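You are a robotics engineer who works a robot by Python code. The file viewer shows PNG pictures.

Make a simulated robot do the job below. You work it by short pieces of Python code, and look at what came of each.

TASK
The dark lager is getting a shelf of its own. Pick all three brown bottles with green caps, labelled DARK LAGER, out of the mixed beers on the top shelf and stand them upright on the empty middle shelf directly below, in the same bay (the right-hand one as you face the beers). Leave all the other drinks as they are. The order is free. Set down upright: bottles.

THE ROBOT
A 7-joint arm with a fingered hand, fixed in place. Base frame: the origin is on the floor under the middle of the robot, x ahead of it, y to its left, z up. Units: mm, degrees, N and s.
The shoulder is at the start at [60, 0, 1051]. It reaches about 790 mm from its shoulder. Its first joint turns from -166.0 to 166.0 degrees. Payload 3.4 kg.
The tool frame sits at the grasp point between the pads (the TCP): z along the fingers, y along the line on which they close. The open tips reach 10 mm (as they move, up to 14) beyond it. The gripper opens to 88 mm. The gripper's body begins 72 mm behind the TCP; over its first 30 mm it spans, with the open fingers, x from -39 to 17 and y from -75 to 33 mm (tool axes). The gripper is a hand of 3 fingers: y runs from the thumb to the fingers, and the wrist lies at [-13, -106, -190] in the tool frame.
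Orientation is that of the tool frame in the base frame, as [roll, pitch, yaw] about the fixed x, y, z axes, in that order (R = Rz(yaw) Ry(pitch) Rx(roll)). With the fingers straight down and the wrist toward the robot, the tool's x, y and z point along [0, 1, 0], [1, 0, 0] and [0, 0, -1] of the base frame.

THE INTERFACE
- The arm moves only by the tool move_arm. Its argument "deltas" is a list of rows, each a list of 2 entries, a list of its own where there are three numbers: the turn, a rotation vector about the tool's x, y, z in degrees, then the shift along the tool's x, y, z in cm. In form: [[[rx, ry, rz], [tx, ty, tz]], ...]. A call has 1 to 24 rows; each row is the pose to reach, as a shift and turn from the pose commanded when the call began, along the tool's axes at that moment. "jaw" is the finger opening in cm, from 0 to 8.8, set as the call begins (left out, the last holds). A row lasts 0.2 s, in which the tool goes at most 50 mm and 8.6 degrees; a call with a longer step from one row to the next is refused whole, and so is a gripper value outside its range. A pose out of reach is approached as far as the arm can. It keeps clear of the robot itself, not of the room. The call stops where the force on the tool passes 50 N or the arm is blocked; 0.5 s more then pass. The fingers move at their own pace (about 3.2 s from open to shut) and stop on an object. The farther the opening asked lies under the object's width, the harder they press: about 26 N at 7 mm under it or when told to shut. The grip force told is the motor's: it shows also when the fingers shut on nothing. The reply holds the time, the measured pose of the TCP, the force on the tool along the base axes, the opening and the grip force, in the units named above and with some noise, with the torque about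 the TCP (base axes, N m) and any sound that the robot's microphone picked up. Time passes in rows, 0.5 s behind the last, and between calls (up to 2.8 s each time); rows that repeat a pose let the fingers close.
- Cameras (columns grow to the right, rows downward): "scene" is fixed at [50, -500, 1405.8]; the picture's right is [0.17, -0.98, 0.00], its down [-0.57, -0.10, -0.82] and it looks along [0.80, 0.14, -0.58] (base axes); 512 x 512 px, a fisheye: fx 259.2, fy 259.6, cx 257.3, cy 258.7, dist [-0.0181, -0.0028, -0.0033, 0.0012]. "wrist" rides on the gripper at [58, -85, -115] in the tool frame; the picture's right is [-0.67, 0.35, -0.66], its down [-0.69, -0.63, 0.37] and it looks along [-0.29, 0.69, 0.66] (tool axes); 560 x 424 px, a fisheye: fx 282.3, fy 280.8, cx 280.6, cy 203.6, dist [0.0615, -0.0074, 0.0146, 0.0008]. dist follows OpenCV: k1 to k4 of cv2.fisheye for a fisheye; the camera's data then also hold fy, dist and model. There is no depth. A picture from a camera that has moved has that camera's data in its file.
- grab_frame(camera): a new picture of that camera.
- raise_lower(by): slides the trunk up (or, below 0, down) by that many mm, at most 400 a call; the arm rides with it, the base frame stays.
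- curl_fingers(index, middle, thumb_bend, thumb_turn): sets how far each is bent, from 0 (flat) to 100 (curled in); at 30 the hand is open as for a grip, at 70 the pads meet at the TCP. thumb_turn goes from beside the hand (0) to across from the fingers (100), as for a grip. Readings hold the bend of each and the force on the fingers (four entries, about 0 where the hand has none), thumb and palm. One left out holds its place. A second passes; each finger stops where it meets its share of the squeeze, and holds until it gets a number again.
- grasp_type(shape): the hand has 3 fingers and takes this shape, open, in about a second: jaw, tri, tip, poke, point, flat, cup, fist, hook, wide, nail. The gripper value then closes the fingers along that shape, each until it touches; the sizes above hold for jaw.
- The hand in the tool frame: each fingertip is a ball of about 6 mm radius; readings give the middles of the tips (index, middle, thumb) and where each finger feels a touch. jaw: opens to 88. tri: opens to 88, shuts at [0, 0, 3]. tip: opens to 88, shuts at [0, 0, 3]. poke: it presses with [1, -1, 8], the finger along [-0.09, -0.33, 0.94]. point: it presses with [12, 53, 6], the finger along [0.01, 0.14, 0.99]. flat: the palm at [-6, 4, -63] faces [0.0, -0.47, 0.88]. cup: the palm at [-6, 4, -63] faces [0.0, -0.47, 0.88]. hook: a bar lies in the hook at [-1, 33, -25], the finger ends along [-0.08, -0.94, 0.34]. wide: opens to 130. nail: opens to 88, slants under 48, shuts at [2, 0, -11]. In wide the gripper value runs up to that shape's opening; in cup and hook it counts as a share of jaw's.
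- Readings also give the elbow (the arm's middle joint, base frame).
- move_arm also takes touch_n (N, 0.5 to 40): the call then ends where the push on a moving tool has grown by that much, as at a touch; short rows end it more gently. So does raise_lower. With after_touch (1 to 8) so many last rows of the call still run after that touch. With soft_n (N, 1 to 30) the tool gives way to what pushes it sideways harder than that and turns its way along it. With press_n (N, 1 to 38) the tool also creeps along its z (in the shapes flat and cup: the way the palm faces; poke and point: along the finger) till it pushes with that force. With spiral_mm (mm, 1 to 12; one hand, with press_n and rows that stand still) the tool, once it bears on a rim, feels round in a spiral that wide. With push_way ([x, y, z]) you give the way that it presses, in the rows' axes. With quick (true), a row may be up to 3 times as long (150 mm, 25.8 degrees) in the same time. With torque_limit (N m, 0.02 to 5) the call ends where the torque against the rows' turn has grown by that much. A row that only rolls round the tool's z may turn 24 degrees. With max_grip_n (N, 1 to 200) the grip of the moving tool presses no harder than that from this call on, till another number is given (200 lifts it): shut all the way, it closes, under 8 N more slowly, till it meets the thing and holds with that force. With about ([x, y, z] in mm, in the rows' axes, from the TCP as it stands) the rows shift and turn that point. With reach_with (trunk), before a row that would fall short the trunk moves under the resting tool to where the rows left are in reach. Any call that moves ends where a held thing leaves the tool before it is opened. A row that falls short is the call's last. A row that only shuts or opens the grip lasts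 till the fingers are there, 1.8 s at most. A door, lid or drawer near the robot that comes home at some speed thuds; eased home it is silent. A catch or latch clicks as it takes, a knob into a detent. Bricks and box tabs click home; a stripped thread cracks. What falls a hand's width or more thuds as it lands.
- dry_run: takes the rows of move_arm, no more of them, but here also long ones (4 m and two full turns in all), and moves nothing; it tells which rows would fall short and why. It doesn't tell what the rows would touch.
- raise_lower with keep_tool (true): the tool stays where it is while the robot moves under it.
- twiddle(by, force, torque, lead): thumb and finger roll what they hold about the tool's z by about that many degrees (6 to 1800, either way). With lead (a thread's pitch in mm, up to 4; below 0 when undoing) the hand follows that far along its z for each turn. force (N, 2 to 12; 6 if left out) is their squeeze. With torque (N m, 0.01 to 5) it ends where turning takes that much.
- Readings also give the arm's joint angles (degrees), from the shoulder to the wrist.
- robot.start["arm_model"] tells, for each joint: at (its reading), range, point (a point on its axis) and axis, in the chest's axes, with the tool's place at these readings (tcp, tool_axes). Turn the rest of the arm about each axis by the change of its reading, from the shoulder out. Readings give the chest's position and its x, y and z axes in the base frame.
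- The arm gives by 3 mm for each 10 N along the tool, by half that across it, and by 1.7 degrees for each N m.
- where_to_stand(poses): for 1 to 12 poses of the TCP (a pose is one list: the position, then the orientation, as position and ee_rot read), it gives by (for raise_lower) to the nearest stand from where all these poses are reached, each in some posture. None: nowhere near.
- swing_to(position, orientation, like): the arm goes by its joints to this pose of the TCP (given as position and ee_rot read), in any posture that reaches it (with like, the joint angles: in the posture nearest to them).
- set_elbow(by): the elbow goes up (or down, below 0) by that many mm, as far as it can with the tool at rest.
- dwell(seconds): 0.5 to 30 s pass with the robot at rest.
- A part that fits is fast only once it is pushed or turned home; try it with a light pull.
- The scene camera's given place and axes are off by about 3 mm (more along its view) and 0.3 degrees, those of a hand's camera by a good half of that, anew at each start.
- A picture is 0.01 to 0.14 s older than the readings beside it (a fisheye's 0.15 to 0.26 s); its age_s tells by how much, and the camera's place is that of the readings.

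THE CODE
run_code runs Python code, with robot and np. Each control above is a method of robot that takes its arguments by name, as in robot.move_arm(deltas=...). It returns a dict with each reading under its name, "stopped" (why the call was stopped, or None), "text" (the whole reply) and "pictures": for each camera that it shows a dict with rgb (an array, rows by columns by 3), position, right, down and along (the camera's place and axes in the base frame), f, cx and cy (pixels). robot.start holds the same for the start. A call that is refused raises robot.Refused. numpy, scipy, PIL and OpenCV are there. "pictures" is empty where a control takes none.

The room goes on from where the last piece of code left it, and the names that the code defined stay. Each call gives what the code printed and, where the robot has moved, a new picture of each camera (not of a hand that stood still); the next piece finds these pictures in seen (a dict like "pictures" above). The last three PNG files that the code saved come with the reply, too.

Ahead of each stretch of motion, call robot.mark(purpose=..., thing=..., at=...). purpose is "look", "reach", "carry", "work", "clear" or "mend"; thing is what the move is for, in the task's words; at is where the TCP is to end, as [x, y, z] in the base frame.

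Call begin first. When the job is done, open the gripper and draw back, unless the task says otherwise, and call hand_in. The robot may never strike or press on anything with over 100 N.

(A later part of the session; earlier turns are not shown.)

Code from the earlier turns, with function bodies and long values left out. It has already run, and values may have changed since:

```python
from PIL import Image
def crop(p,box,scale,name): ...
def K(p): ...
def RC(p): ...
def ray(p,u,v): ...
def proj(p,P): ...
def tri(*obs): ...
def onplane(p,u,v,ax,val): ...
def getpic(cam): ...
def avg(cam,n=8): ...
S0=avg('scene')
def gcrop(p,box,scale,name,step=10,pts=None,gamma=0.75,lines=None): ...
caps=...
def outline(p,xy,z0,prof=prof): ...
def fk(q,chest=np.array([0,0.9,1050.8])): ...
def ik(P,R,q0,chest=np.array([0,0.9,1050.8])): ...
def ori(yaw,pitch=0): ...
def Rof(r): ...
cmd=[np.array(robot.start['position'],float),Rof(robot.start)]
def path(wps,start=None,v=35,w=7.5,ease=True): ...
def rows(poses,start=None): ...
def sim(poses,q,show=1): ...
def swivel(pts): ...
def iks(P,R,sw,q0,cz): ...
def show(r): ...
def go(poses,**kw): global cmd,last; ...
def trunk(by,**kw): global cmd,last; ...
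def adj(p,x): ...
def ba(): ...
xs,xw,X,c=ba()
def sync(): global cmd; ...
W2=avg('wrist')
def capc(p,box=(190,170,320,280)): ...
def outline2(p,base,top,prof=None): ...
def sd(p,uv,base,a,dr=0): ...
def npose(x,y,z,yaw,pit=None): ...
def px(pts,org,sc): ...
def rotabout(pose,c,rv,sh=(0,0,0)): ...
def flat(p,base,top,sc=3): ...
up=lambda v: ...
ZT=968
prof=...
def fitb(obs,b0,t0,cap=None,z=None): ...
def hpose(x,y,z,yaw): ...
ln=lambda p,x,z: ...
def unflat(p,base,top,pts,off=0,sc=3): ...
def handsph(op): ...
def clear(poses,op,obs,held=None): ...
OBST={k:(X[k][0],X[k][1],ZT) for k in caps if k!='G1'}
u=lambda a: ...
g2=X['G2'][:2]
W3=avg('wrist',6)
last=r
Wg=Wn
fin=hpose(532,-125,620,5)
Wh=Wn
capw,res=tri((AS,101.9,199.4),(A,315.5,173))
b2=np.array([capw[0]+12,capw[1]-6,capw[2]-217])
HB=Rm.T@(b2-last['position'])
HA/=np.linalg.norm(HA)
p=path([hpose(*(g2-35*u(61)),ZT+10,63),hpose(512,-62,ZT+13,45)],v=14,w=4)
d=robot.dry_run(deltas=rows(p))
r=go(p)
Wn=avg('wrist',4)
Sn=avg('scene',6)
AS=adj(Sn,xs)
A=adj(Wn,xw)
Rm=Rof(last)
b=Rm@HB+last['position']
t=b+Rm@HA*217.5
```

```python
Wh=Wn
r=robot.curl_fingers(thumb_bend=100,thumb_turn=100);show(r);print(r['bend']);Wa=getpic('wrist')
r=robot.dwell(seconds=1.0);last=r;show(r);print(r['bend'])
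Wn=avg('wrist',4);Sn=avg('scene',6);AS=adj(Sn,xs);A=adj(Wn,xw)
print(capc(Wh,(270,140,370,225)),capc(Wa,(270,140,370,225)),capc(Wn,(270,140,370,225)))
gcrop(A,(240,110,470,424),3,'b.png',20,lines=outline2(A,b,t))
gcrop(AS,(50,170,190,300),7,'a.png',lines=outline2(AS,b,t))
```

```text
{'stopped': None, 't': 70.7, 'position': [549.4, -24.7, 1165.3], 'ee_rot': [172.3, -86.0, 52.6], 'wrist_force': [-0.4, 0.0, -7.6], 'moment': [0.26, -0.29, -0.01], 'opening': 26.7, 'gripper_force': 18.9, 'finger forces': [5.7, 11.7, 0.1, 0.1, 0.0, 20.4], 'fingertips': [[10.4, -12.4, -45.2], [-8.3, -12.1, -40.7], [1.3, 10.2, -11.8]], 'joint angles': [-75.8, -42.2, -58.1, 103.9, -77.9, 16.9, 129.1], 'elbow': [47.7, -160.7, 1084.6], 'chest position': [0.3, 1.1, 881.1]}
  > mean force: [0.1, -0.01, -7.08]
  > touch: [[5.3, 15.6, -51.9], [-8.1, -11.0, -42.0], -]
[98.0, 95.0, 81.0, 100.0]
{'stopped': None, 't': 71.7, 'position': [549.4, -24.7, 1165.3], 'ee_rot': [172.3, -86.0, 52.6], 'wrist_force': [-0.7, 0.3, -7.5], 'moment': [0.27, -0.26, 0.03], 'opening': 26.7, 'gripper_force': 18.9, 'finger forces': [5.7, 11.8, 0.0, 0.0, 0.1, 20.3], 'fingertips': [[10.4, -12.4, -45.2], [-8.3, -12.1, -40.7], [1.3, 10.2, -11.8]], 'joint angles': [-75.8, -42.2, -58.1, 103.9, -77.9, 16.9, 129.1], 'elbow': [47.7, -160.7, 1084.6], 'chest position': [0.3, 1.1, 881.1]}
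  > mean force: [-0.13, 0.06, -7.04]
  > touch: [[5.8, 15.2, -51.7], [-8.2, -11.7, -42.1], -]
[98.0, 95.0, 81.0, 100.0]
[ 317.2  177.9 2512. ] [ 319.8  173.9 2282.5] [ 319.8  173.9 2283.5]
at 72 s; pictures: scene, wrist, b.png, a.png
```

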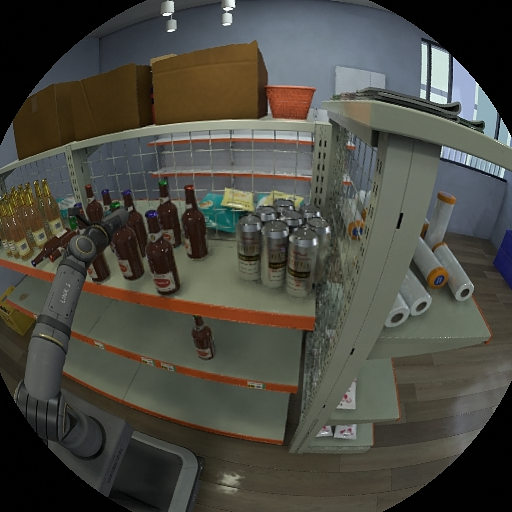

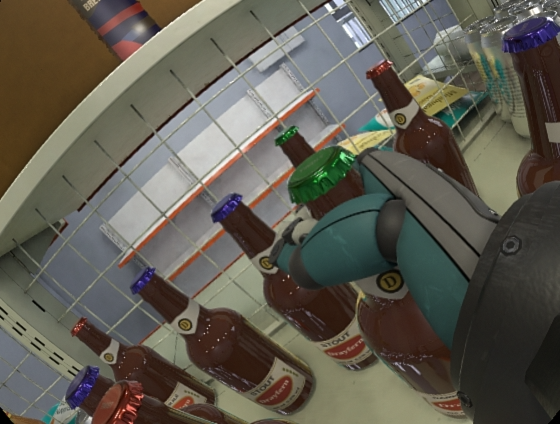

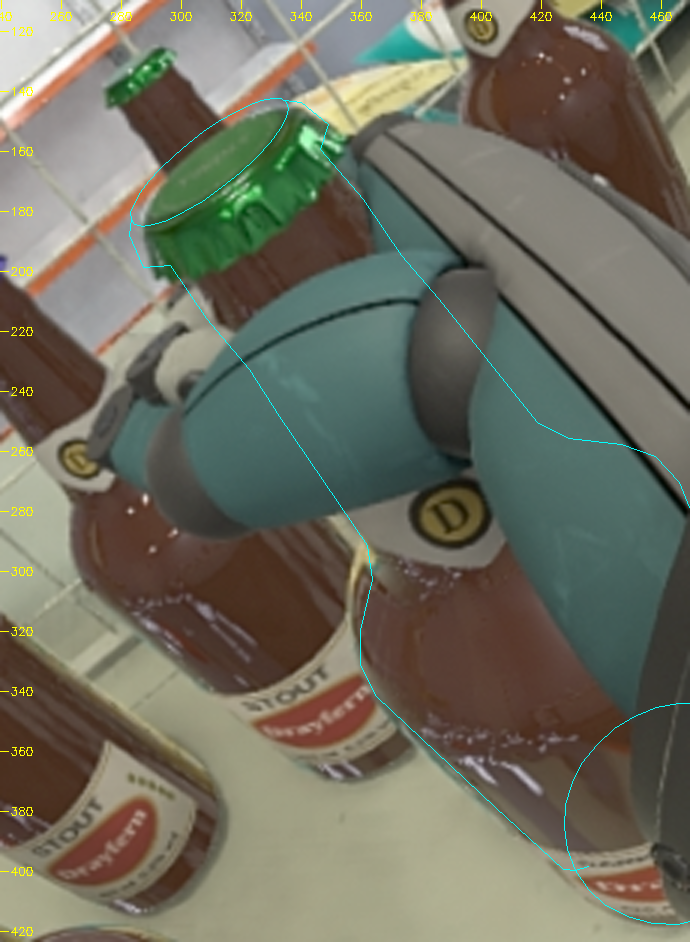

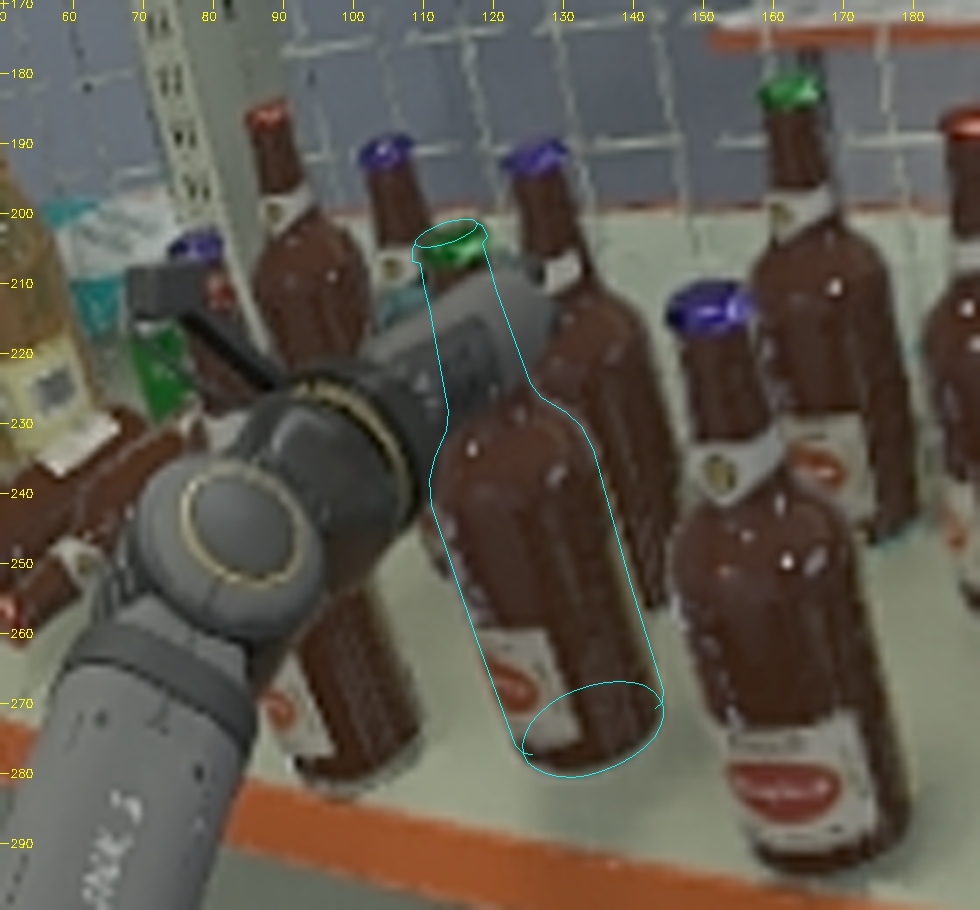

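```python
Wh=Wn
Rm=Rof(last);capw,res=tri((AS,113.7,204.6),(A,320,173));print(capw,res)
b2=np.array([510.6,-61.9,capw[2]-217.5])
HB=Rm.T@(b2-last['position']);HA=Rm.T@(capw-b2);HA/=np.linalg.norm(HA);print(HB,HA.round(3).tolist())
sync()
YP=20
p=path([hpose(480,-65,ZT+25,38),hpose(368,-105,ZT+25,YP)],v=26,w=5)
print(clear(p,20,OBST,HB))
d=robot.dry_run(deltas=rows(p+[hpose(531,-125,620+348+20,YP),hpose(531,-125,620+348-5,YP)]));print(d['text'])
assert 'every row' in d['text']
robot.mark(purpose='carry',thing='second dark lager bottle to the middle shelf',at=hpose(531,-125,620,YP)[0].tolist())
r=go(p)
tipsw=np.array(r['fingertips'])@Rof(r).T+r['position'];cc=capc(getpic('wrist'),(270,140,370,225));print(tipsw,cc)
assert not r['stopped'] and tipsw[:,0].max()<425 and r['wrist_force'][2]<-5 and r['gripper_force']>14
r=trunk(-348)
Wn=avg('wrist',4);Sn=avg('scene',10);AS=adj(Sn,xs);A=adj(Wn,xw);Sfree=Sn
Rm=Rof(last);b=Rm@HB+last['position'];t=b+Rm@HA*217.5;print(b,t,capc(Wn,(270,140,370,225)))
Image.fromarray(np.hstack([flat(A,b,t),flat(AS,b,t)])).save('b.png')
gcrop(AS,(130,300,230,400),9,'a.png',lines=outline2(AS,b,t)+outline(AS,(530,-230),620,prof))
```

```text
[ 509.7  -61.8 1195.3] [array([0. , 0.2]), array([-1., -1.])]
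[-190.8   -2.8  -40.7] [0.997, 0.006, -0.072]
{}
every row is in reach
fingertips at the last pose, as now bent (base frame): [[536.0, -110.0, 1165.0], [538.0, -110.0, 1146.0], [575.0, -120.0, 1153.0]]
{'stopped': None, 't': 74.1, 'position': [418.2, -84.2, 1180.0], 'ee_rot': [171.4, -86.0, 28.4], 'wrist_force': [-0.4, 1.1, -7.5], 'moment': [0.14, -0.37, -0.01], 'opening': 26.7, 'gripper_force': 19.2, 'finger forces': [5.6, 11.6, 0.0, 0.0, 0.0, 20.7], 'fingertips': [[10.5, -11.6, -44.5], [-8.3, -12.1, -40.7], [1.3, 10.2, -11.8]], 'joint angles': [-44.3, -54.0, -26.0, 122.7, -87.9, 43.3, 148.2], 'elbow': [-66.3, -145.7, 1057.3], 'chest position': [-0.2, 1.1, 880.4]}
  > touch: [[6.1, 14.7, -52.2], [-7.9, -11.2, -41.8], -]
  > joints allow a turn about the tool's z of: [150.0, 0.0]
[[ 373.1  -88.  1193.4]
 [ 375.4  -86.8 1174.4]
 [ 410.7  -97.7 1182.2]] [ 319.6  174.3 2280.5]
{'stopped': None, 't': 75.3, 'position': [419.0, -86.6, 1115.9], 'ee_rot': [176.2, -86.0, 23.4], 'wrist_force': [1.3, 0.2, -7.1], 'moment': [0.15, -0.39, 0.01], 'opening': 26.7, 'gripper_force': 18.8, 'finger forces': [5.6, 11.9, 0.0, 0.0, 0.1, 20.6], 'fingertips': [[10.5, -11.6, -44.5], [-8.3, -12.1, -40.7], [1.3, 10.2, -11.8]], 'joint angles': [-45.0, -54.0, -26.0, 122.3, -87.9, 44.0, 148.1], 'elbow': [-67.8, -147.7, 995.6], 'chest position': [-1.6, 1.4, 814.6]}
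  > touch: [[5.8, 15.1, -52.5], [-8.9, -10.9, -42.2], -]
  > out of reach, approached as far as the arm can: row 1 (row 1: the arm would meet the robot's body; short by 283.0 mm and 0.0 degrees)
[ 367.6 -102.8  928.4] [ 367.4 -103.3 1145.9] [ 319.6  173.9 2328. ]
at 75 s; pictures: scene, wrist, b.png, a.png
```

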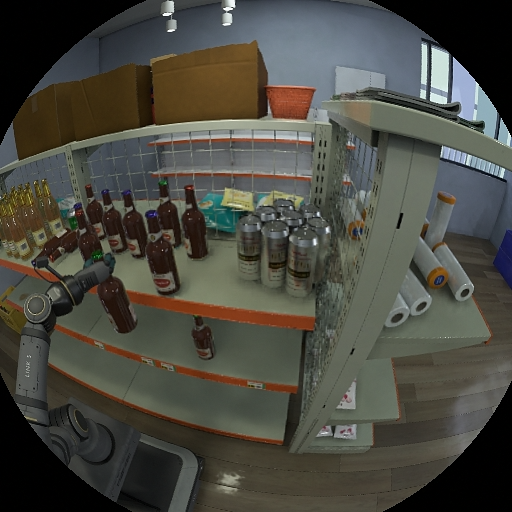

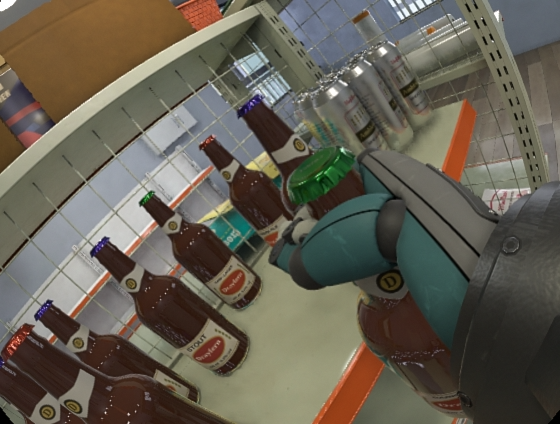

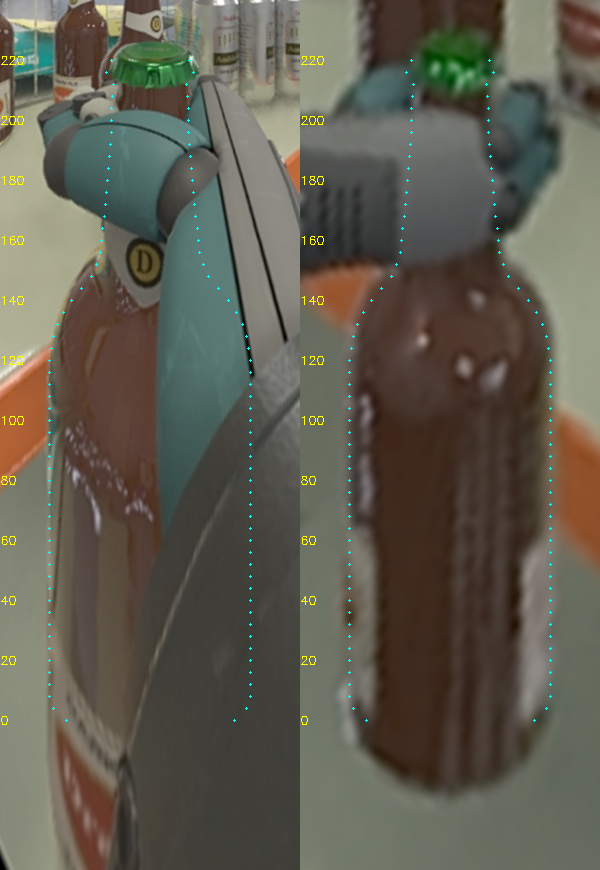

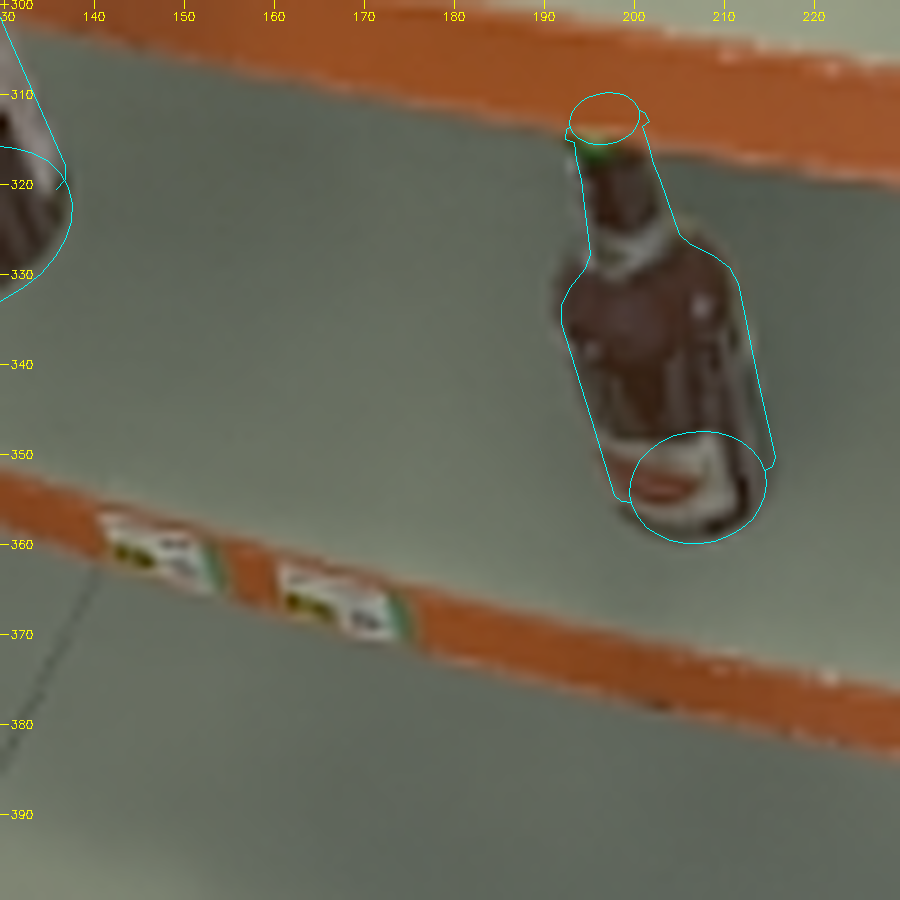

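```python
r=robot.set_elbow(by=-45);last=r;show(r);sync()
r=trunk(533.5-r['chest position'][2]);sync()
Wn=avg('wrist',4);Sn=avg('scene',10);AS=adj(Sn,xs);A=adj(Wn,xw);Sfree=Sn
Rm=Rof(last);b=Rm@HB+last['position'];t=b+Rm@HA*217.5;print(b,t,capc(Wn,(270,140,370,225)))
Image.fromarray(np.hstack([flat(A,b,t),flat(AS,b,t)])).save('b.png')
gcrop(AS,(60,170,220,305),6,'c.png',lines=sum([outline(AS,X[k],ZT,prof) for k in caps if k not in('G1','G2')],[]))
```

```text
{'stopped': None, 't': 76.6, 'position': [419.7, -86.8, 1117.0], 'ee_rot': [176.2, -86.0, 23.5], 'wrist_force': [0.1, -0.4, -8.5], 'moment': [0.13, -0.37, 0.01], 'opening': 26.7, 'gripper_force': 19.0, 'finger forces': [5.7, 11.8, 0.0, 0.1, 0.1, 20.5], 'fingertips': [[10.5, -11.6, -44.5], [-8.3, -12.1, -40.7], [1.3, 10.2, -11.8]], 'joint angles': [-69.2, -65.4, -29.2, 122.7, -102.0, 64.2, 146.2], 'elbow': [-6.8, -219.8, 951.4], 'chest position': [0.1, 0.6, 817.4]}
  > touch: [[6.1, 15.2, -52.2], [-8.0, -11.1, -42.0], -]
{'stopped': None, 't': 80.5, 'position': [419.3, -85.5, 832.3], 'ee_rot': [176.1, -86.1, 23.5], 'wrist_force': [0.0, 0.7, -7.6], 'moment': [0.15, -0.38, 0.01], 'opening': 26.7, 'gripper_force': 18.6, 'finger forces': [5.7, 11.8, 0.0, 0.0, 0.0, 20.6], 'fingertips': [[10.5, -11.6, -44.5], [-8.3, -12.1, -40.7], [1.3, 10.2, -11.8]], 'joint angles': [-69.0, -65.2, -29.1, 122.6, -101.8, 64.1, 146.2], 'elbow': [-3.2, -214.9, 669.0], 'chest position': [0.1, -0.5, 533.4]}
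  > touch: [[6.2, 15.2, -51.9], [-7.9, -10.7, -42.9], -]
[ 368.2 -101.6  644.7] [ 367.6 -102.2  862.2] [ 319.7  174.4 2260.5]
at 81 s; pictures: scene, wrist, b.png, c.png
```

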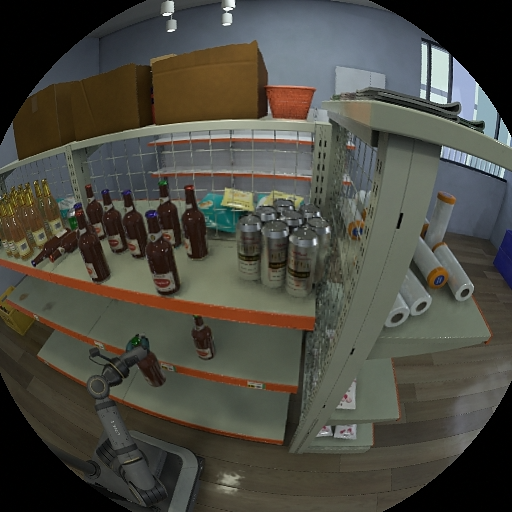

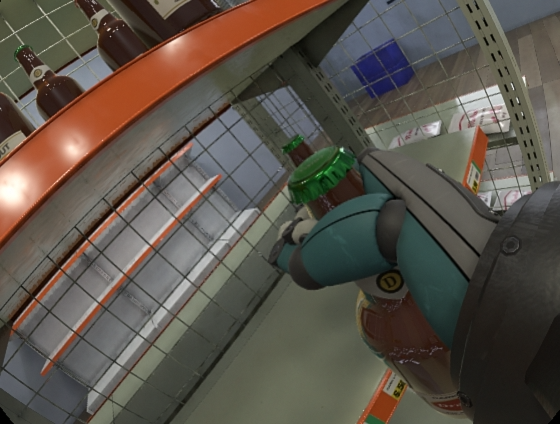

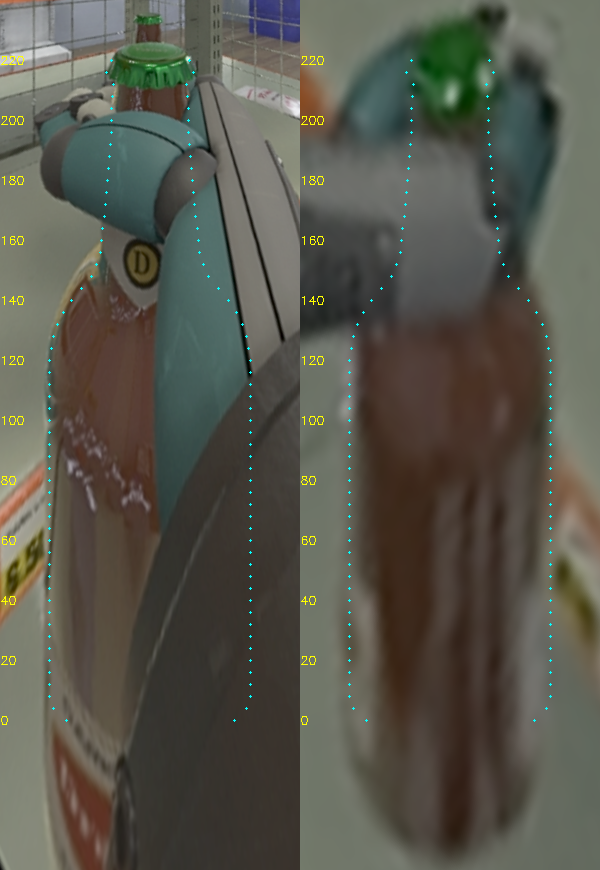

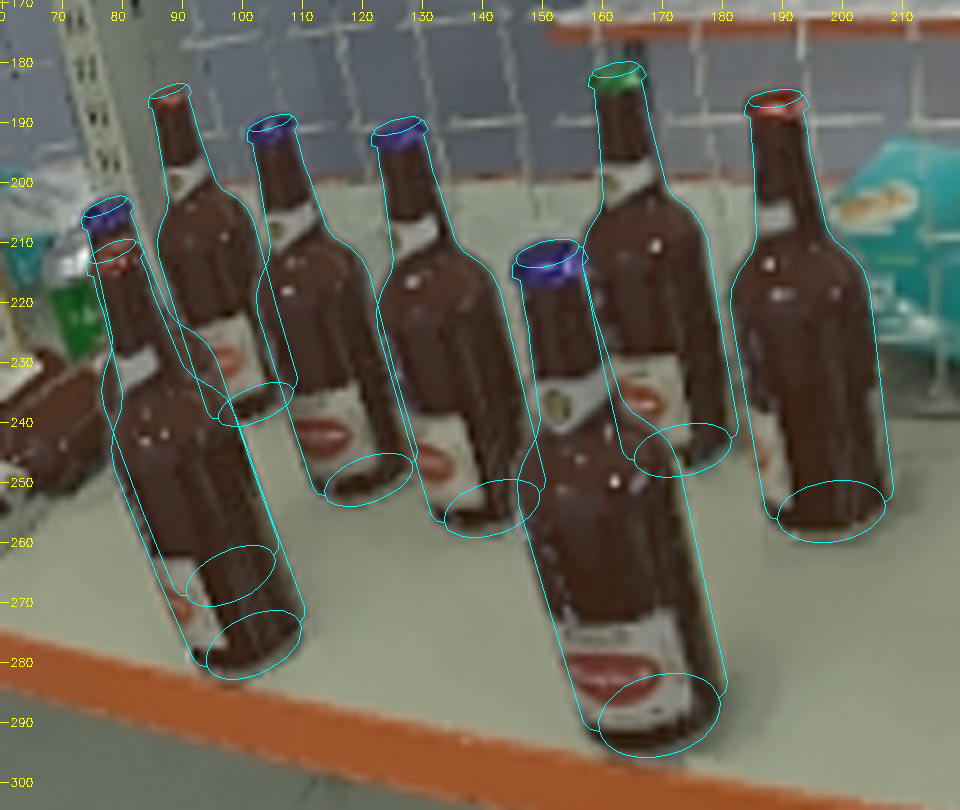

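```python
ZM=620
p=path([hpose(485,-119,643,YP),hpose(531,-125,ZM+9,YP)],v=28,w=4)
print(clear(p,20,OBST,None))
d=robot.dry_run(deltas=rows(p+[hpose(531,-125,ZM-7,YP)]));print(d['text']);assert 'every row' in d['text']
r=go(p);assert not r['stopped']
r=go(path([hpose(531,-125,ZM-7,YP)],v=3,ease=False),touch_n=5)
Wn=avg('wrist',4);Sn=avg('scene',8);AS=adj(Sn,xs);A=adj(Wn,xw)
Rm=Rof(last);b=Rm@HB+last['position'];t=b+Rm@HA*217.5;print(b,t)
gcrop(AS,(130,290,230,380),9,'a.png',lines=outline2(AS,b,t))
```

```text
{}
every row is in reach
fingertips at the last pose, as now bent (base frame): [[537.0, -112.0, 813.0], [540.0, -111.0, 795.0], [576.0, -121.0, 802.0]]
{'stopped': None, 't': 82.6, 'position': [581.1, -106.9, 815.1], 'ee_rot': [176.6, -85.6, 23.6], 'wrist_force': [-1.2, 1.2, -6.5], 'moment': [0.14, -0.39, 0.01], 'opening': 26.7, 'gripper_force': 19.0, 'finger forces': [5.7, 12.0, 0.0, 0.0, 0.1, 20.6], 'fingertips': [[10.5, -11.6, -44.5], [-8.3, -12.1, -40.7], [1.3, 10.2, -11.8]], 'joint angles': [-91.9, -50.3, -61.3, 98.7, -115.0, 48.0, 152.7], 'elbow': [95.4, -188.9, 707.1], 'chest position': [0.2, -0.6, 531.6]}
  > touch: [[6.3, 14.7, -52.0], [-8.7, -10.6, -42.5], -]
  > joints allow a turn about the tool's z of: [110.0, -40.0]
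{'stopped': "stopped in row 5: the force on the tool changed by as much as was asked; the commanded pose now lies on the row's line, as far along as the tool got", 't': 84.2, 'position': [581.9, -107.5, 808.7], 'ee_rot': [179.0, -85.3, 21.3], 'wrist_force': [-0.1, 0.1, -6.5], 'moment': [0.12, -0.32, -0.03], 'opening': 26.8, 'gripper_force': 18.6, 'finger forces': [5.7, 11.7, 0.1, 0.0, 0.0, 20.7], 'fingertips': [[10.5, -11.6, -44.5], [-8.3, -12.1, -40.7], [1.3, 10.2, -11.8]], 'joint angles': [-91.5, -50.5, -61.9, 99.7, -115.7, 47.7, 153.7], 'elbow': [96.1, -186.9, 708.3], 'chest position': [0.1, -0.6, 531.5]}
  > touch: [[5.7, 15.1, -52.6], [-7.3, -11.0, -41.7], -]
  > joints allow a turn about the tool's z of: [100.0, -40.0]
  > stopped in row 5: the force on the tool changed by as much as was asked; the commanded pose now lies on the row's line, as far along as the tool got
[ 528.4 -124.6  621.9] [ 530.8 -124.8  839.4]
at 84 s; pictures: scene, wrist, a.png
```

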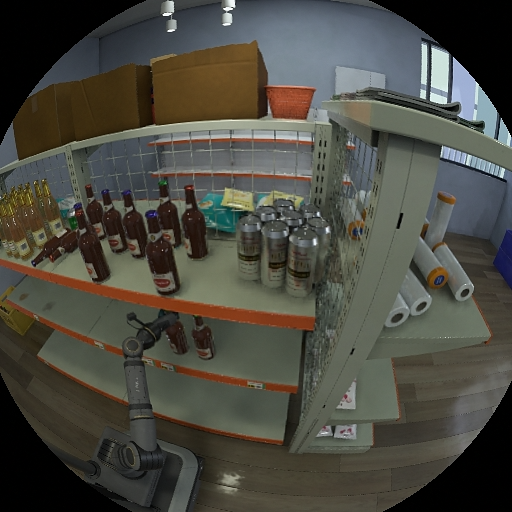

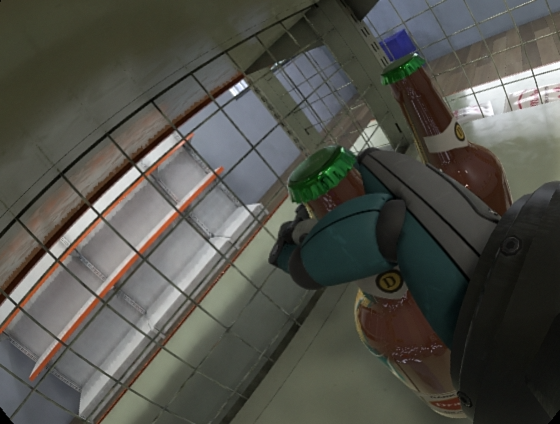

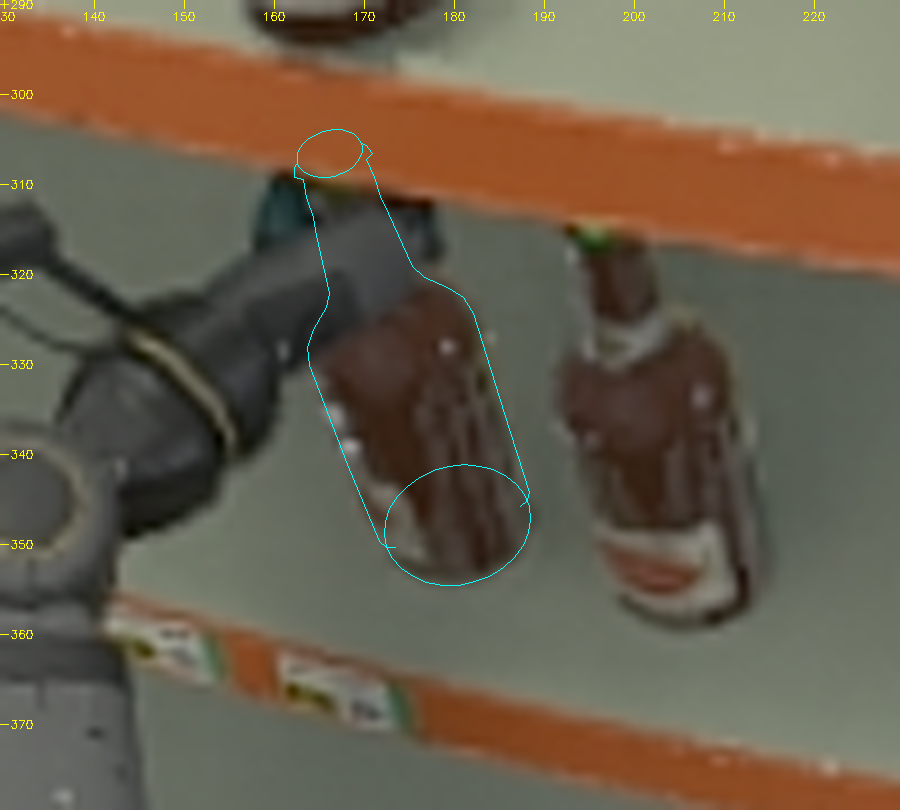

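```python
robot.mark(purpose='clear',thing='second dark lager bottle',at=[398,-120,812])
r=robot.curl_fingers(thumb_bend=40,thumb_turn=100);last=r;show(r);print(r['bend'])
r=go([(cmd[0]+[0,0,-.8],cmd[1])]*1,jaw=5.5);print(r['bend'])
Wn=avg('wrist',4);Sn=avg('scene',6);AS=adj(Sn,xs);A=adj(Wn,xw)
gcrop(AS,(130,290,230,380),9,'a.png',lines=outline2(AS,b,t))
A3=adj(W3,xw)
gcrop(A3,(200,0,520,200),3.5,'b.png',20)
gcrop(adj(W2,xw),(0,0,320,260),3.5,'c.png',20)
```

```text
{'stopped': None, 't': 85.3, 'position': [581.9, -107.5, 808.8], 'ee_rot': [-179.8, -85.4, 20.1], 'wrist_force': [-0.5, -0.4, -6.0], 'moment': [0.18, -0.26, 0.01], 'opening': 40.6, 'gripper_force': 13.6, 'finger forces': [7.0, 8.6, 0.1, 0.1, 0.1, 11.2], 'fingertips': [[8.9, -15.9, -46.2], [-8.3, -12.4, -41.9], [-0.1, -38.8, 3.1]], 'joint angles': [-91.6, -50.5, -61.9, 99.7, -115.8, 47.7, 153.8], 'elbow': [96.1, -186.9, 708.3], 'chest position': [0.1, -0.6, 531.6]}
  > mean force: [-0.18, 0.21, -5.49]
  > touch: [[6.9, 12.9, -52.5], [-8.9, -11.1, -44.3], -]
[98.0, 95.0, 35.0, 100.0]
{'stopped': None, 't': 86.2, 'position': [581.7, -107.5, 808.2], 'ee_rot': [176.6, -85.6, 23.7], 'wrist_force': [-1.5, 0.0, 0.8], 'moment': [-0.02, 0.07, 0.01], 'opening': 50.8, 'gripper_force': 0.1, 'finger forces': [0.6, 1.2, 0.1, 0.1, 0.0, 2.1], 'fingertips': [[10.0, -15.5, -41.5], [-8.7, -12.4, -37.7], [0.3, -42.5, 3.5]], 'joint angles': [-91.5, -50.7, -62.0, 100.1, -116.5, 47.4, 154.3], 'elbow': [95.6, -189.9, 709.5], 'chest position': [-0.3, -0.6, 531.7]}
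  > touch: [[6.0, 13.6, -50.2], [-9.6, -9.0, -39.7], -]
  > joints allow a turn about the tool's z of: [100.0, -40.0]
[96.0, 93.0, 34.0, 100.0]
at 86 s; pictures: scene, wrist, a.png, b.png, c.png
```

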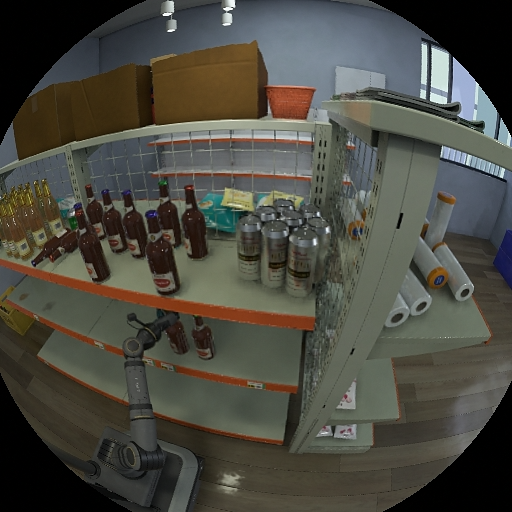

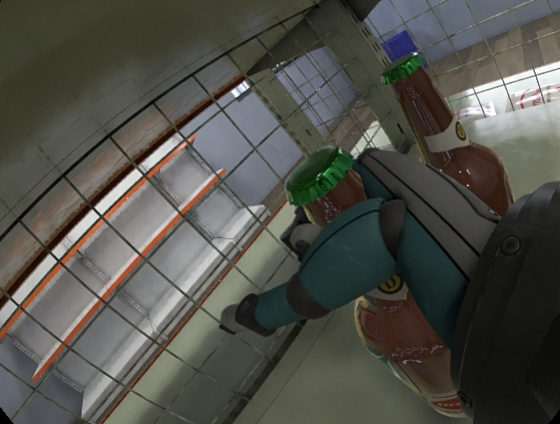

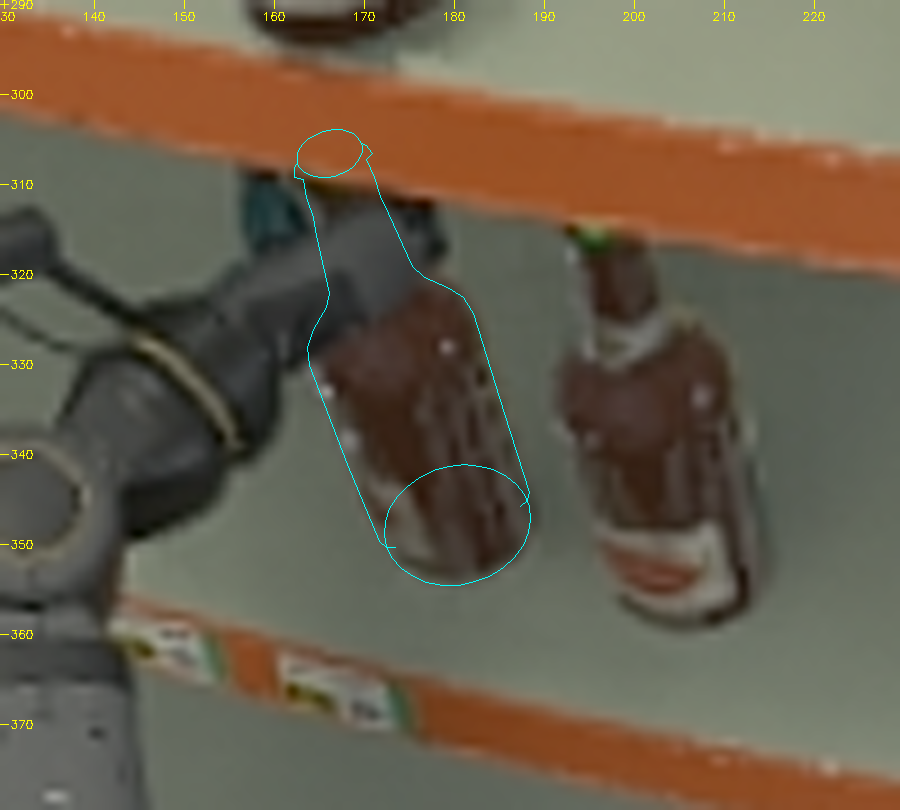

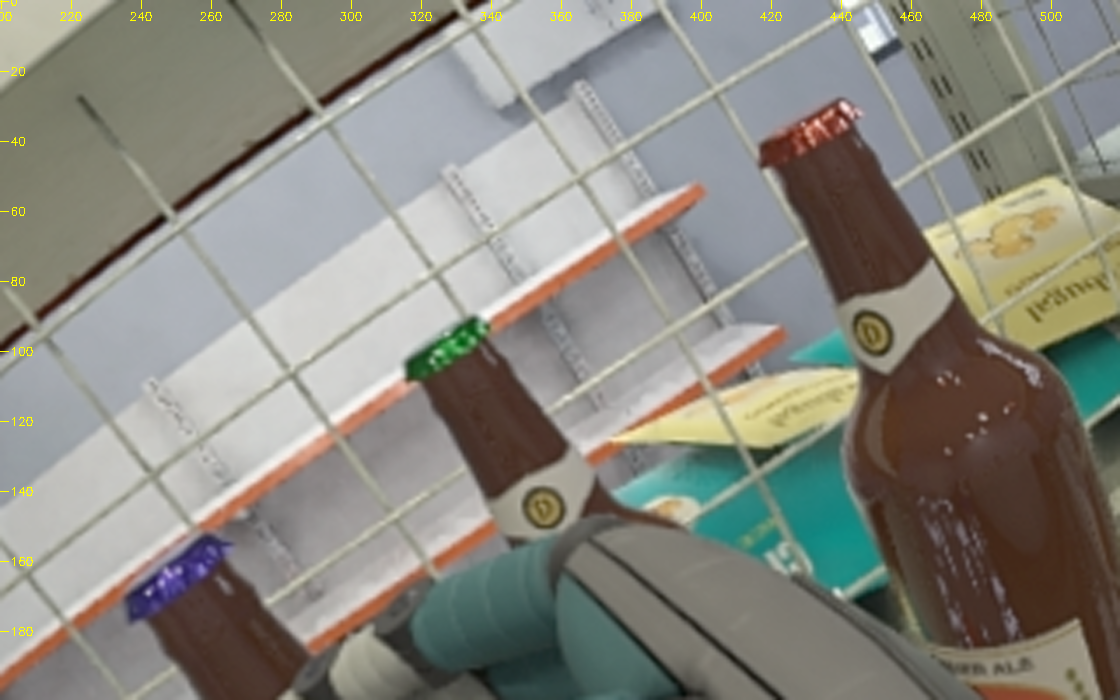

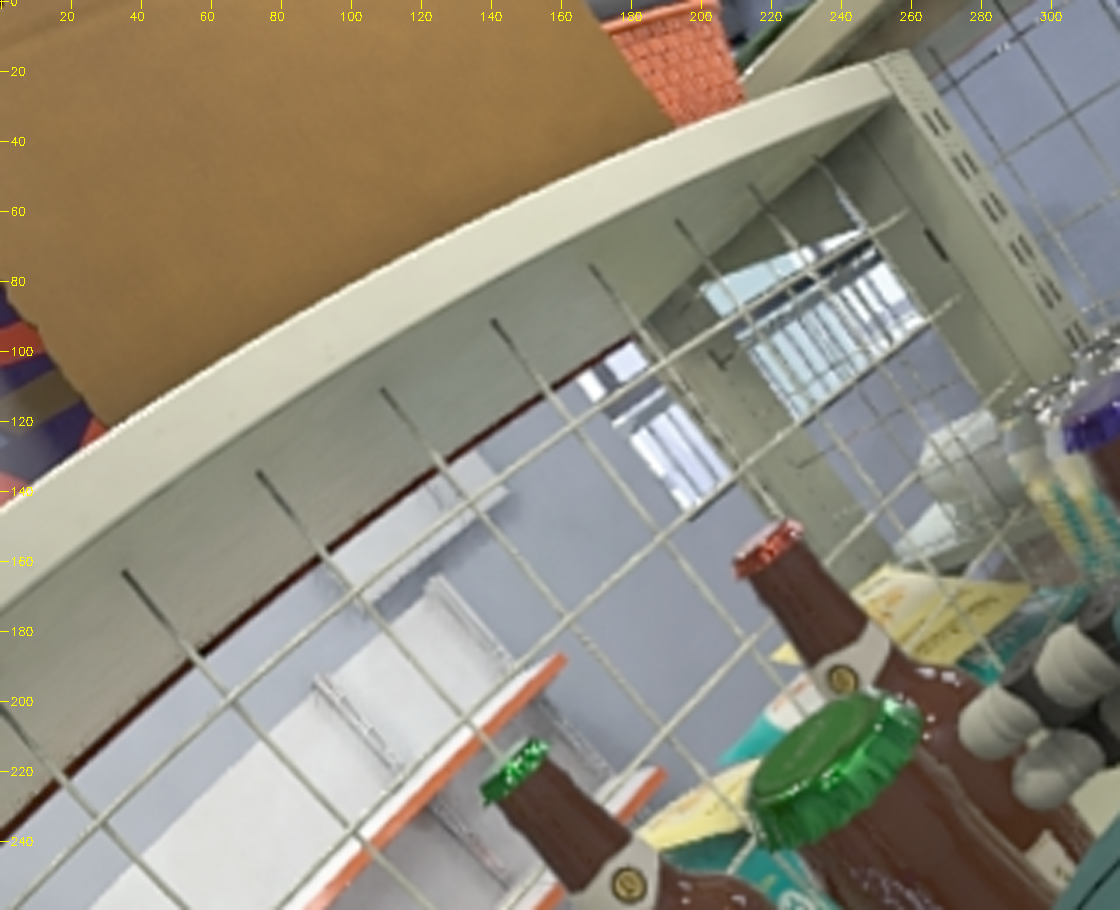

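```python
r=robot.curl_fingers(index=44,middle=44,thumb_bend=45);last=r;show(r);print(r['bend'])
A2=adj(W2,xw)
for x in (755,765,775,785):
    print(x,[onplane(A2,*v,0,x)[1:].round().tolist() for v in [(35,163),(73.5,134.5),(109,111),(65.7,198.5),(101.5,238)]],[onplane(A3,*v,0,x)[1:].round().tolist() for v in [(222.5,27.3),(249.5,61.5),(292,33.5),(282.5,106.5),(324.5,77)]])
```

```text
{'stopped': None, 't': 87.3, 'position': [583.9, -108.9, 807.5], 'ee_rot': [173.6, -85.7, 26.7], 'wrist_force': [-1.2, -1.6, 0.5], 'moment': [-0.03, 0.03, -0.01], 'opening': 54.7, 'gripper_force': 0.5, 'finger forces': [0.0, 0.0, 0.1, 0.0, 0.1, 1.2], 'fingertips': [[4.3, 34.3, 3.8], [-8.5, 34.4, 3.6], [0.0, -34.8, 1.5]], 'joint angles': [-91.5, -50.7, -62.1, 100.1, -116.7, 47.4, 154.5], 'elbow': [95.6, -189.9, 709.5], 'chest position': [-0.2, -0.6, 531.6]}
  > mean force: [-0.7, -0.98, 0.61]
[44.0, 44.0, 47.0, 99.0]
755 [[-61.0, 1326.0], [-122.0, 1326.0], [-183.0, 1326.0], [-62.0, 1268.0], [-61.0, 1202.0]] [[-56.0, 1326.0], [-56.0, 1272.0], [-116.0, 1269.0], [-55.0, 1205.0], [-117.0, 1205.0]]
765 [[-63.0, 1329.0], [-125.0, 1329.0], [-188.0, 1328.0], [-63.0, 1269.0], [-63.0, 1201.0]] [[-56.0, 1329.0], [-56.0, 1274.0], [-117.0, 1271.0], [-55.0, 1204.0], [-118.0, 1205.0]]
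775 [[-64.0, 1331.0], [-129.0, 1331.0], [-193.0, 1330.0], [-65.0, 1270.0], [-64.0, 1200.0]] [[-55.0, 1332.0], [-55.0, 1275.0], [-119.0, 1272.0], [-54.0, 1204.0], [-120.0, 1204.0]]
785 [[-66.0, 1334.0], [-132.0, 1333.0], [-197.0, 1333.0], [-66.0, 1271.0], [-66.0, 1200.0]] [[-55.0, 1336.0], [-55.0, 1277.0], [-120.0, 1274.0], [-54.0, 1204.0], [-121.0, 1204.0]]
at 87 s; pictures: scene, wrist
```

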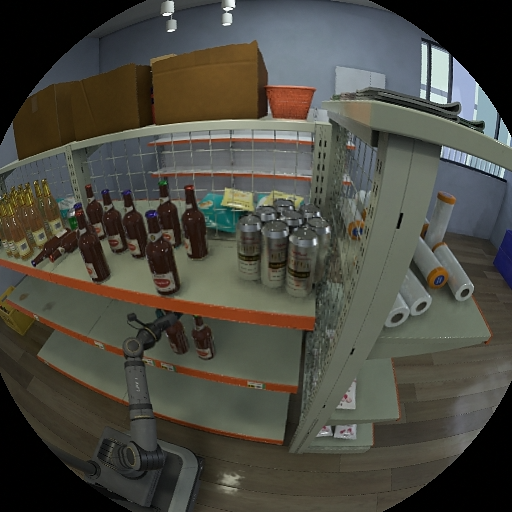

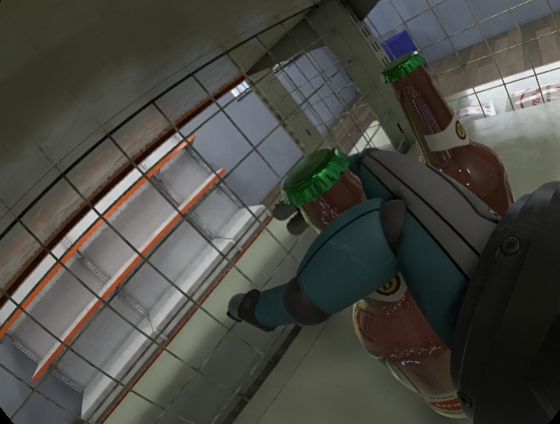

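```python
AS0=adj(Sfree,xs)
for x in (730,740,750,760):
    print(x,[onplane(AS0,*v,0,x)[1:].round().tolist() for v in [(116.3,174.3),(130,172.3),(145.7,189.8),(176.5,189),(193,177),(211.8,180)]],[onplane(A2,*v,0,x)[1].round() for v in [(35,163),(73.5,134.5),(109,111),(140.5,91)]])
print('beam',[onplane(A2,*v,2,1322).round() for v in [(0,175),(120,88)]])
OB3={k:v for k,v in OBST.items() if k not in('G3',)};OB3['P2']=(530,-125,620)
g3=np.array([694.8,-102.5])
def bpose(x,y,z,yaw,pit=3,dz=-14):
    R=ori(yaw,pit);return (np.array([x,y,z+HG],float)-R@np.array([0,-.5,dz]),R)
HG=105
for yaw in (10,15,20,25):
    gp=bpose(*g3,ZT,yaw);S=handsph(86);C=S[:,:3]@gp[1].T+gp[0]
    p=path([bpose(520,-105,ZT,yaw+5),bpose(*(g3-65*u(yaw)),ZT,yaw),gp],bpose(380,-120,ZT+40,25),v=8)
    print(yaw,'xmax',(C[:,0]+S[:,3]).max().round(1),clear(p,86,OB3))
    q,c,pts=iks(*gp,60,np.array(last['joint angles']),881);print(q.round(),pts[3].round(),pts[5].round())
```

```text
730 [[102.0, 1209.0], [40.0, 1212.0], [-12.0, 1149.0], [-129.0, 1150.0], [-189.0, 1189.0], [-248.0, 1180.0]] [np.float64(-57.0), np.float64(-114.0), np.float64(-171.0), np.float64(-228.0)]
740 [[111.0, 1206.0], [48.0, 1210.0], [-5.0, 1145.0], [-123.0, 1146.0], [-185.0, 1186.0], [-244.0, 1176.0]] [np.float64(-59.0), np.float64(-118.0), np.float64(-176.0), np.float64(-235.0)]
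750 [[120.0, 1204.0], [56.0, 1207.0], [2.0, 1141.0], [-118.0, 1143.0], [-180.0, 1182.0], [-241.0, 1173.0]] [np.float64(-60.0), np.float64(-121.0), np.float64(-181.0), np.float64(-241.0)]
760 [[129.0, 1201.0], [64.0, 1204.0], [9.0, 1137.0], [-113.0, 1139.0], [-176.0, 1179.0], [-237.0, 1170.0]] [np.float64(-62.0), np.float64(-124.0), np.float64(-186.0), np.float64(-247.0)]
beam [array([ 685.,  -17., 1322.]), array([ 672., -172., 1322.])]
10 xmax 726.4 {'B_b2': (-4.7, 42, [-13.0, -58.0, -126.0]), 'R_right': (2.2, 34, [-13.0, 53.0, -18.0]), 'R_front': (7.4, 42, [-13.0, -106.0, -190.0]), 'B_front': (-8.0, 13, [9.0, 47.0, -25.0])}
[-127.  -53.  -94.   80. -138.   54.  173.] [ 215. -146. 1036.] [ 503.  -29. 1069.]
15 xmax 730.3 {'B_b2': (5.0, 42, [-13.0, -58.0, -126.0]), 'R_right': (-3.1, 34, [-13.0, 53.0, -18.0]), 'R_front': (23.5, 42, [-13.0, -106.0, -190.0]), 'B_front': (-8.1, 13, [9.0, 47.0, -25.0])}
[-124.  -53.  -93.   82. -138.   48.  173.] [ 206. -154. 1037.] [ 497.  -46. 1069.]
20 xmax 733.9 {'B_b2': (14.6, 42, [-13.0, -58.0, -126.0]), 'R_right': (-7.7, 33, [-13.0, 53.0, -18.0]), 'B_front': (-7.9, 11, [9.0, 53.0, -18.0])}
[-121.  -53.  -93.   82. -137.   41.  172.] [ 198. -161. 1037.] [ 493.  -64. 1069.]
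25 xmax 737.3 {'B_b2': (19.7, 42, [2.0, -45.0, -35.0]), 'R_right': (-7.8, 34, [9.0, 53.0, -18.0]), 'B_front': (-10.9, 31, [-13.0, -58.0, -126.0])}
[-119.  -53.  -93.   82. -135.   33.  171.] [ 191. -166. 1037.] [ 491.  -81. 1069.]
at 87 s; pictures: none, as the robot has not moved
```

```python
sync()
Y3=22;N=np.array([0,0,-50.5])
gp3=npose(*(g3-24*u(Y3)),1158,Y3,11)
R3=gp3[1];zt=gp3[0][2]
S=handsph(56);C=S[:,:3]@R3.T+gp3[0];print(gp3[0],'xmax',(C[:,0]+S[:,3]).max(),'zmax',(C[:,2]+S[:,3]).max())
out=(np.array([398,-125,zt-346]),ori(Y3,9))
d20=np.r_[u(20),0]
p0=path([(cmd[0]-12*d20+[0,0,1],cmd[1]),(cmd[0]-80*d20+[0,0,2],cmd[1]),out],v=30)
print(clear(p0,56,OB3));print(clear(path([(cmd[0]-12*d20+[0,0,1],cmd[1]),(cmd[0]-80*d20+[0,0,2],cmd[1]),out],v=5)[4:],56,OB3))
pre3=(np.r_[g3-45*u(Y3),zt+3],R3)
st=(out[0]+[0,0,349],out[1])
wp3=[([500,-88,zt+6],R3),pre3]
p1=path(wp3,st,v=8);print(clear(p1,56,OBST))
p2=path([gp3],pre3,v=5);print(clear(p2,56,OBST))
print(robot.dry_run(deltas=rows(p0+[(P-[0,0,349],R) for P,R in p1[3::5]+[pre3,gp3]]))['text'])
```

```text
[ 718.5  -92.9 1148.4] xmax 740.8617516153994 zmax 1252.503728543178
{'P1': (25.8, 2, [-13.0, 44.0, -18.0]), 'P2': (4.3, 0, [8.0, 8.0, -72.0])}
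{'P1': (25.8, 9, [-13.0, 44.0, -18.0]), 'P2': (7.0, 0, [3.0, -34.0, -44.0])}
{'B_b2': (36.9, 28, [0.0, -34.0, 3.0]), 'G3': (32.8, 34, [5.0, 34.0, 3.0]), 'R_right': (19.2, 34, [-13.0, 44.0, -18.0]), 'B_front': (25.7, 34, [-13.0, -68.0, -139.0])}
{'B_b2': (28.3, 15, [-13.0, -58.0, -126.0]), 'G3': (11.0, 15, [9.0, 28.0, -46.0]), 'R_right': (20.0, 0, [-13.0, 44.0, -18.0]), 'B_front': (26.7, 0, [-13.0, -68.0, -139.0])}
every row is in reach
fingertips at the last pose, as now bent (base frame): [[734.0, -123.0, 804.0], [731.0, -123.0, 790.0], [706.0, -59.0, 799.0]]
at 87 s; pictures: scene, wrist
```

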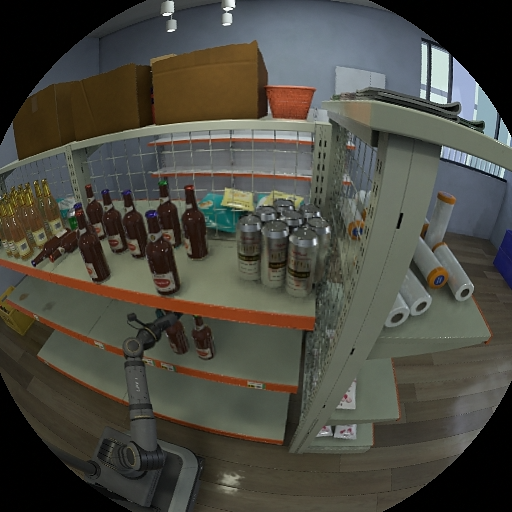

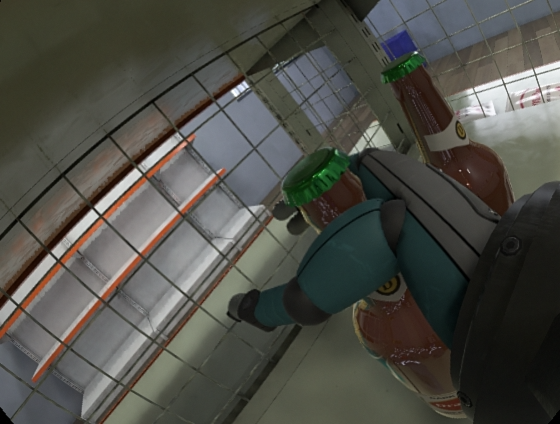

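```python
robot.mark(purpose='clear',thing='second dark lager bottle',at=out[0].tolist())
r=go(p0);Image.fromarray(getpic('wrist')['rgb']).save('a.png')
tipsw=np.array(r['fingertips'])@Rof(r).T+r['position'];print(tipsw)
assert not r['stopped'] and tipsw[:,0].max()<425
robot.mark(purpose='reach',thing='third dark lager bottle (green cap)',at=gp3[0].tolist())
r=trunk(349);assert not r['stopped'] and r['chest position'][2]>870
sync()
p=path(wp3,v=30);d=robot.dry_run(deltas=rows(p+[gp3]));assert 'every row' in d['text']
r=go(p)
W4=avg('wrist',6);S4=avg('scene',6);A=adj(W4,xw)
gcrop(A,(0,60,460,424),2.5,'b.png',20,lines=sum([outline(A,X[k],ZT,prof) for k in ('G3','R_right')],[]))
cc=capc(W4,(150,180,260,280));print(cc,tri((adj(S0,xs),*caps['G3']),(A,*cc[:2])))
```

```text
{'stopped': None, 't': 90.2, 'position': [396.7, -124.8, 803.3], 'ee_rot': [-179.5, -81.1, 21.4], 'wrist_force': [0.4, 0.4, -0.2], 'moment': [0.0, -0.03, 0.01], 'opening': 54.4, 'gripper_force': 0.1, 'finger forces': [0.0, 0.0, 0.0, 0.0, 0.0, 0.0], 'fingertips': [[4.3, 34.3, 3.8], [-8.5, 34.4, 3.6], [0.0, -34.8, 1.5]], 'joint angles': [-60.2, -72.0, -29.9, 124.7, -91.9, 58.8, 132.8], 'elbow': [-41.6, -213.2, 639.4], 'chest position': [-0.3, -1.0, 531.3]}
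  > joints allow a turn about the tool's z of: [150.0, -70.0]
[[ 413.6 -155.   806.9]
 [ 411.6 -155.9  794.3]
 [ 385.1  -92.   803.1]]
{'stopped': None, 't': 95.1, 'position': [396.9, -123.8, 1153.2], 'ee_rot': [-179.5, -81.1, 21.4], 'wrist_force': [0.5, 0.0, -0.1], 'moment': [-0.01, 0.02, 0.0], 'opening': 54.4, 'gripper_force': 0.2, 'finger forces': [0.0, 0.0, 0.1, 0.0, 0.0, 0.1], 'fingertips': [[4.3, 34.3, 3.8], [-8.5, 34.4, 3.6], [0.0, -34.8, 1.5]], 'joint angles': [-60.3, -72.2, -30.1, 124.9, -92.1, 58.8, 132.9], 'elbow': [-42.6, -215.8, 988.5], 'chest position': [-0.8, -0.6, 879.4]}
{'stopped': None, 't': 97.9, 'position': [653.9, -119.4, 1149.0], 'ee_rot': [-179.5, -78.9, 21.7], 'wrist_force': [-0.3, -0.7, -0.3], 'moment': [0.01, -0.02, -0.01], 'opening': 54.4, 'gripper_force': 0.1, 'finger forces': [0.1, 0.0, 0.0, 0.0, 0.0, 0.0], 'fingertips': [[4.3, 34.3, 3.8], [-8.5, 34.4, 3.6], [0.0, -34.8, 1.5]], 'joint angles': [-109.8, -45.6, -80.0, 78.0, -102.8, 41.2, 137.3], 'elbow': [152.0, -163.4, 1067.9], 'chest position': [0.0, -0.1, 880.4]}
  > joints allow a turn about the tool's z of: [50.0, -130.0]
[184.2 218.1 732.5] (array([ 693.4, -103.6, 1185.5]), [array([0., 0.]), array([-0.1, -0.1])])
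at 98 s; pictures: scene, wrist, a.png, b.png
```

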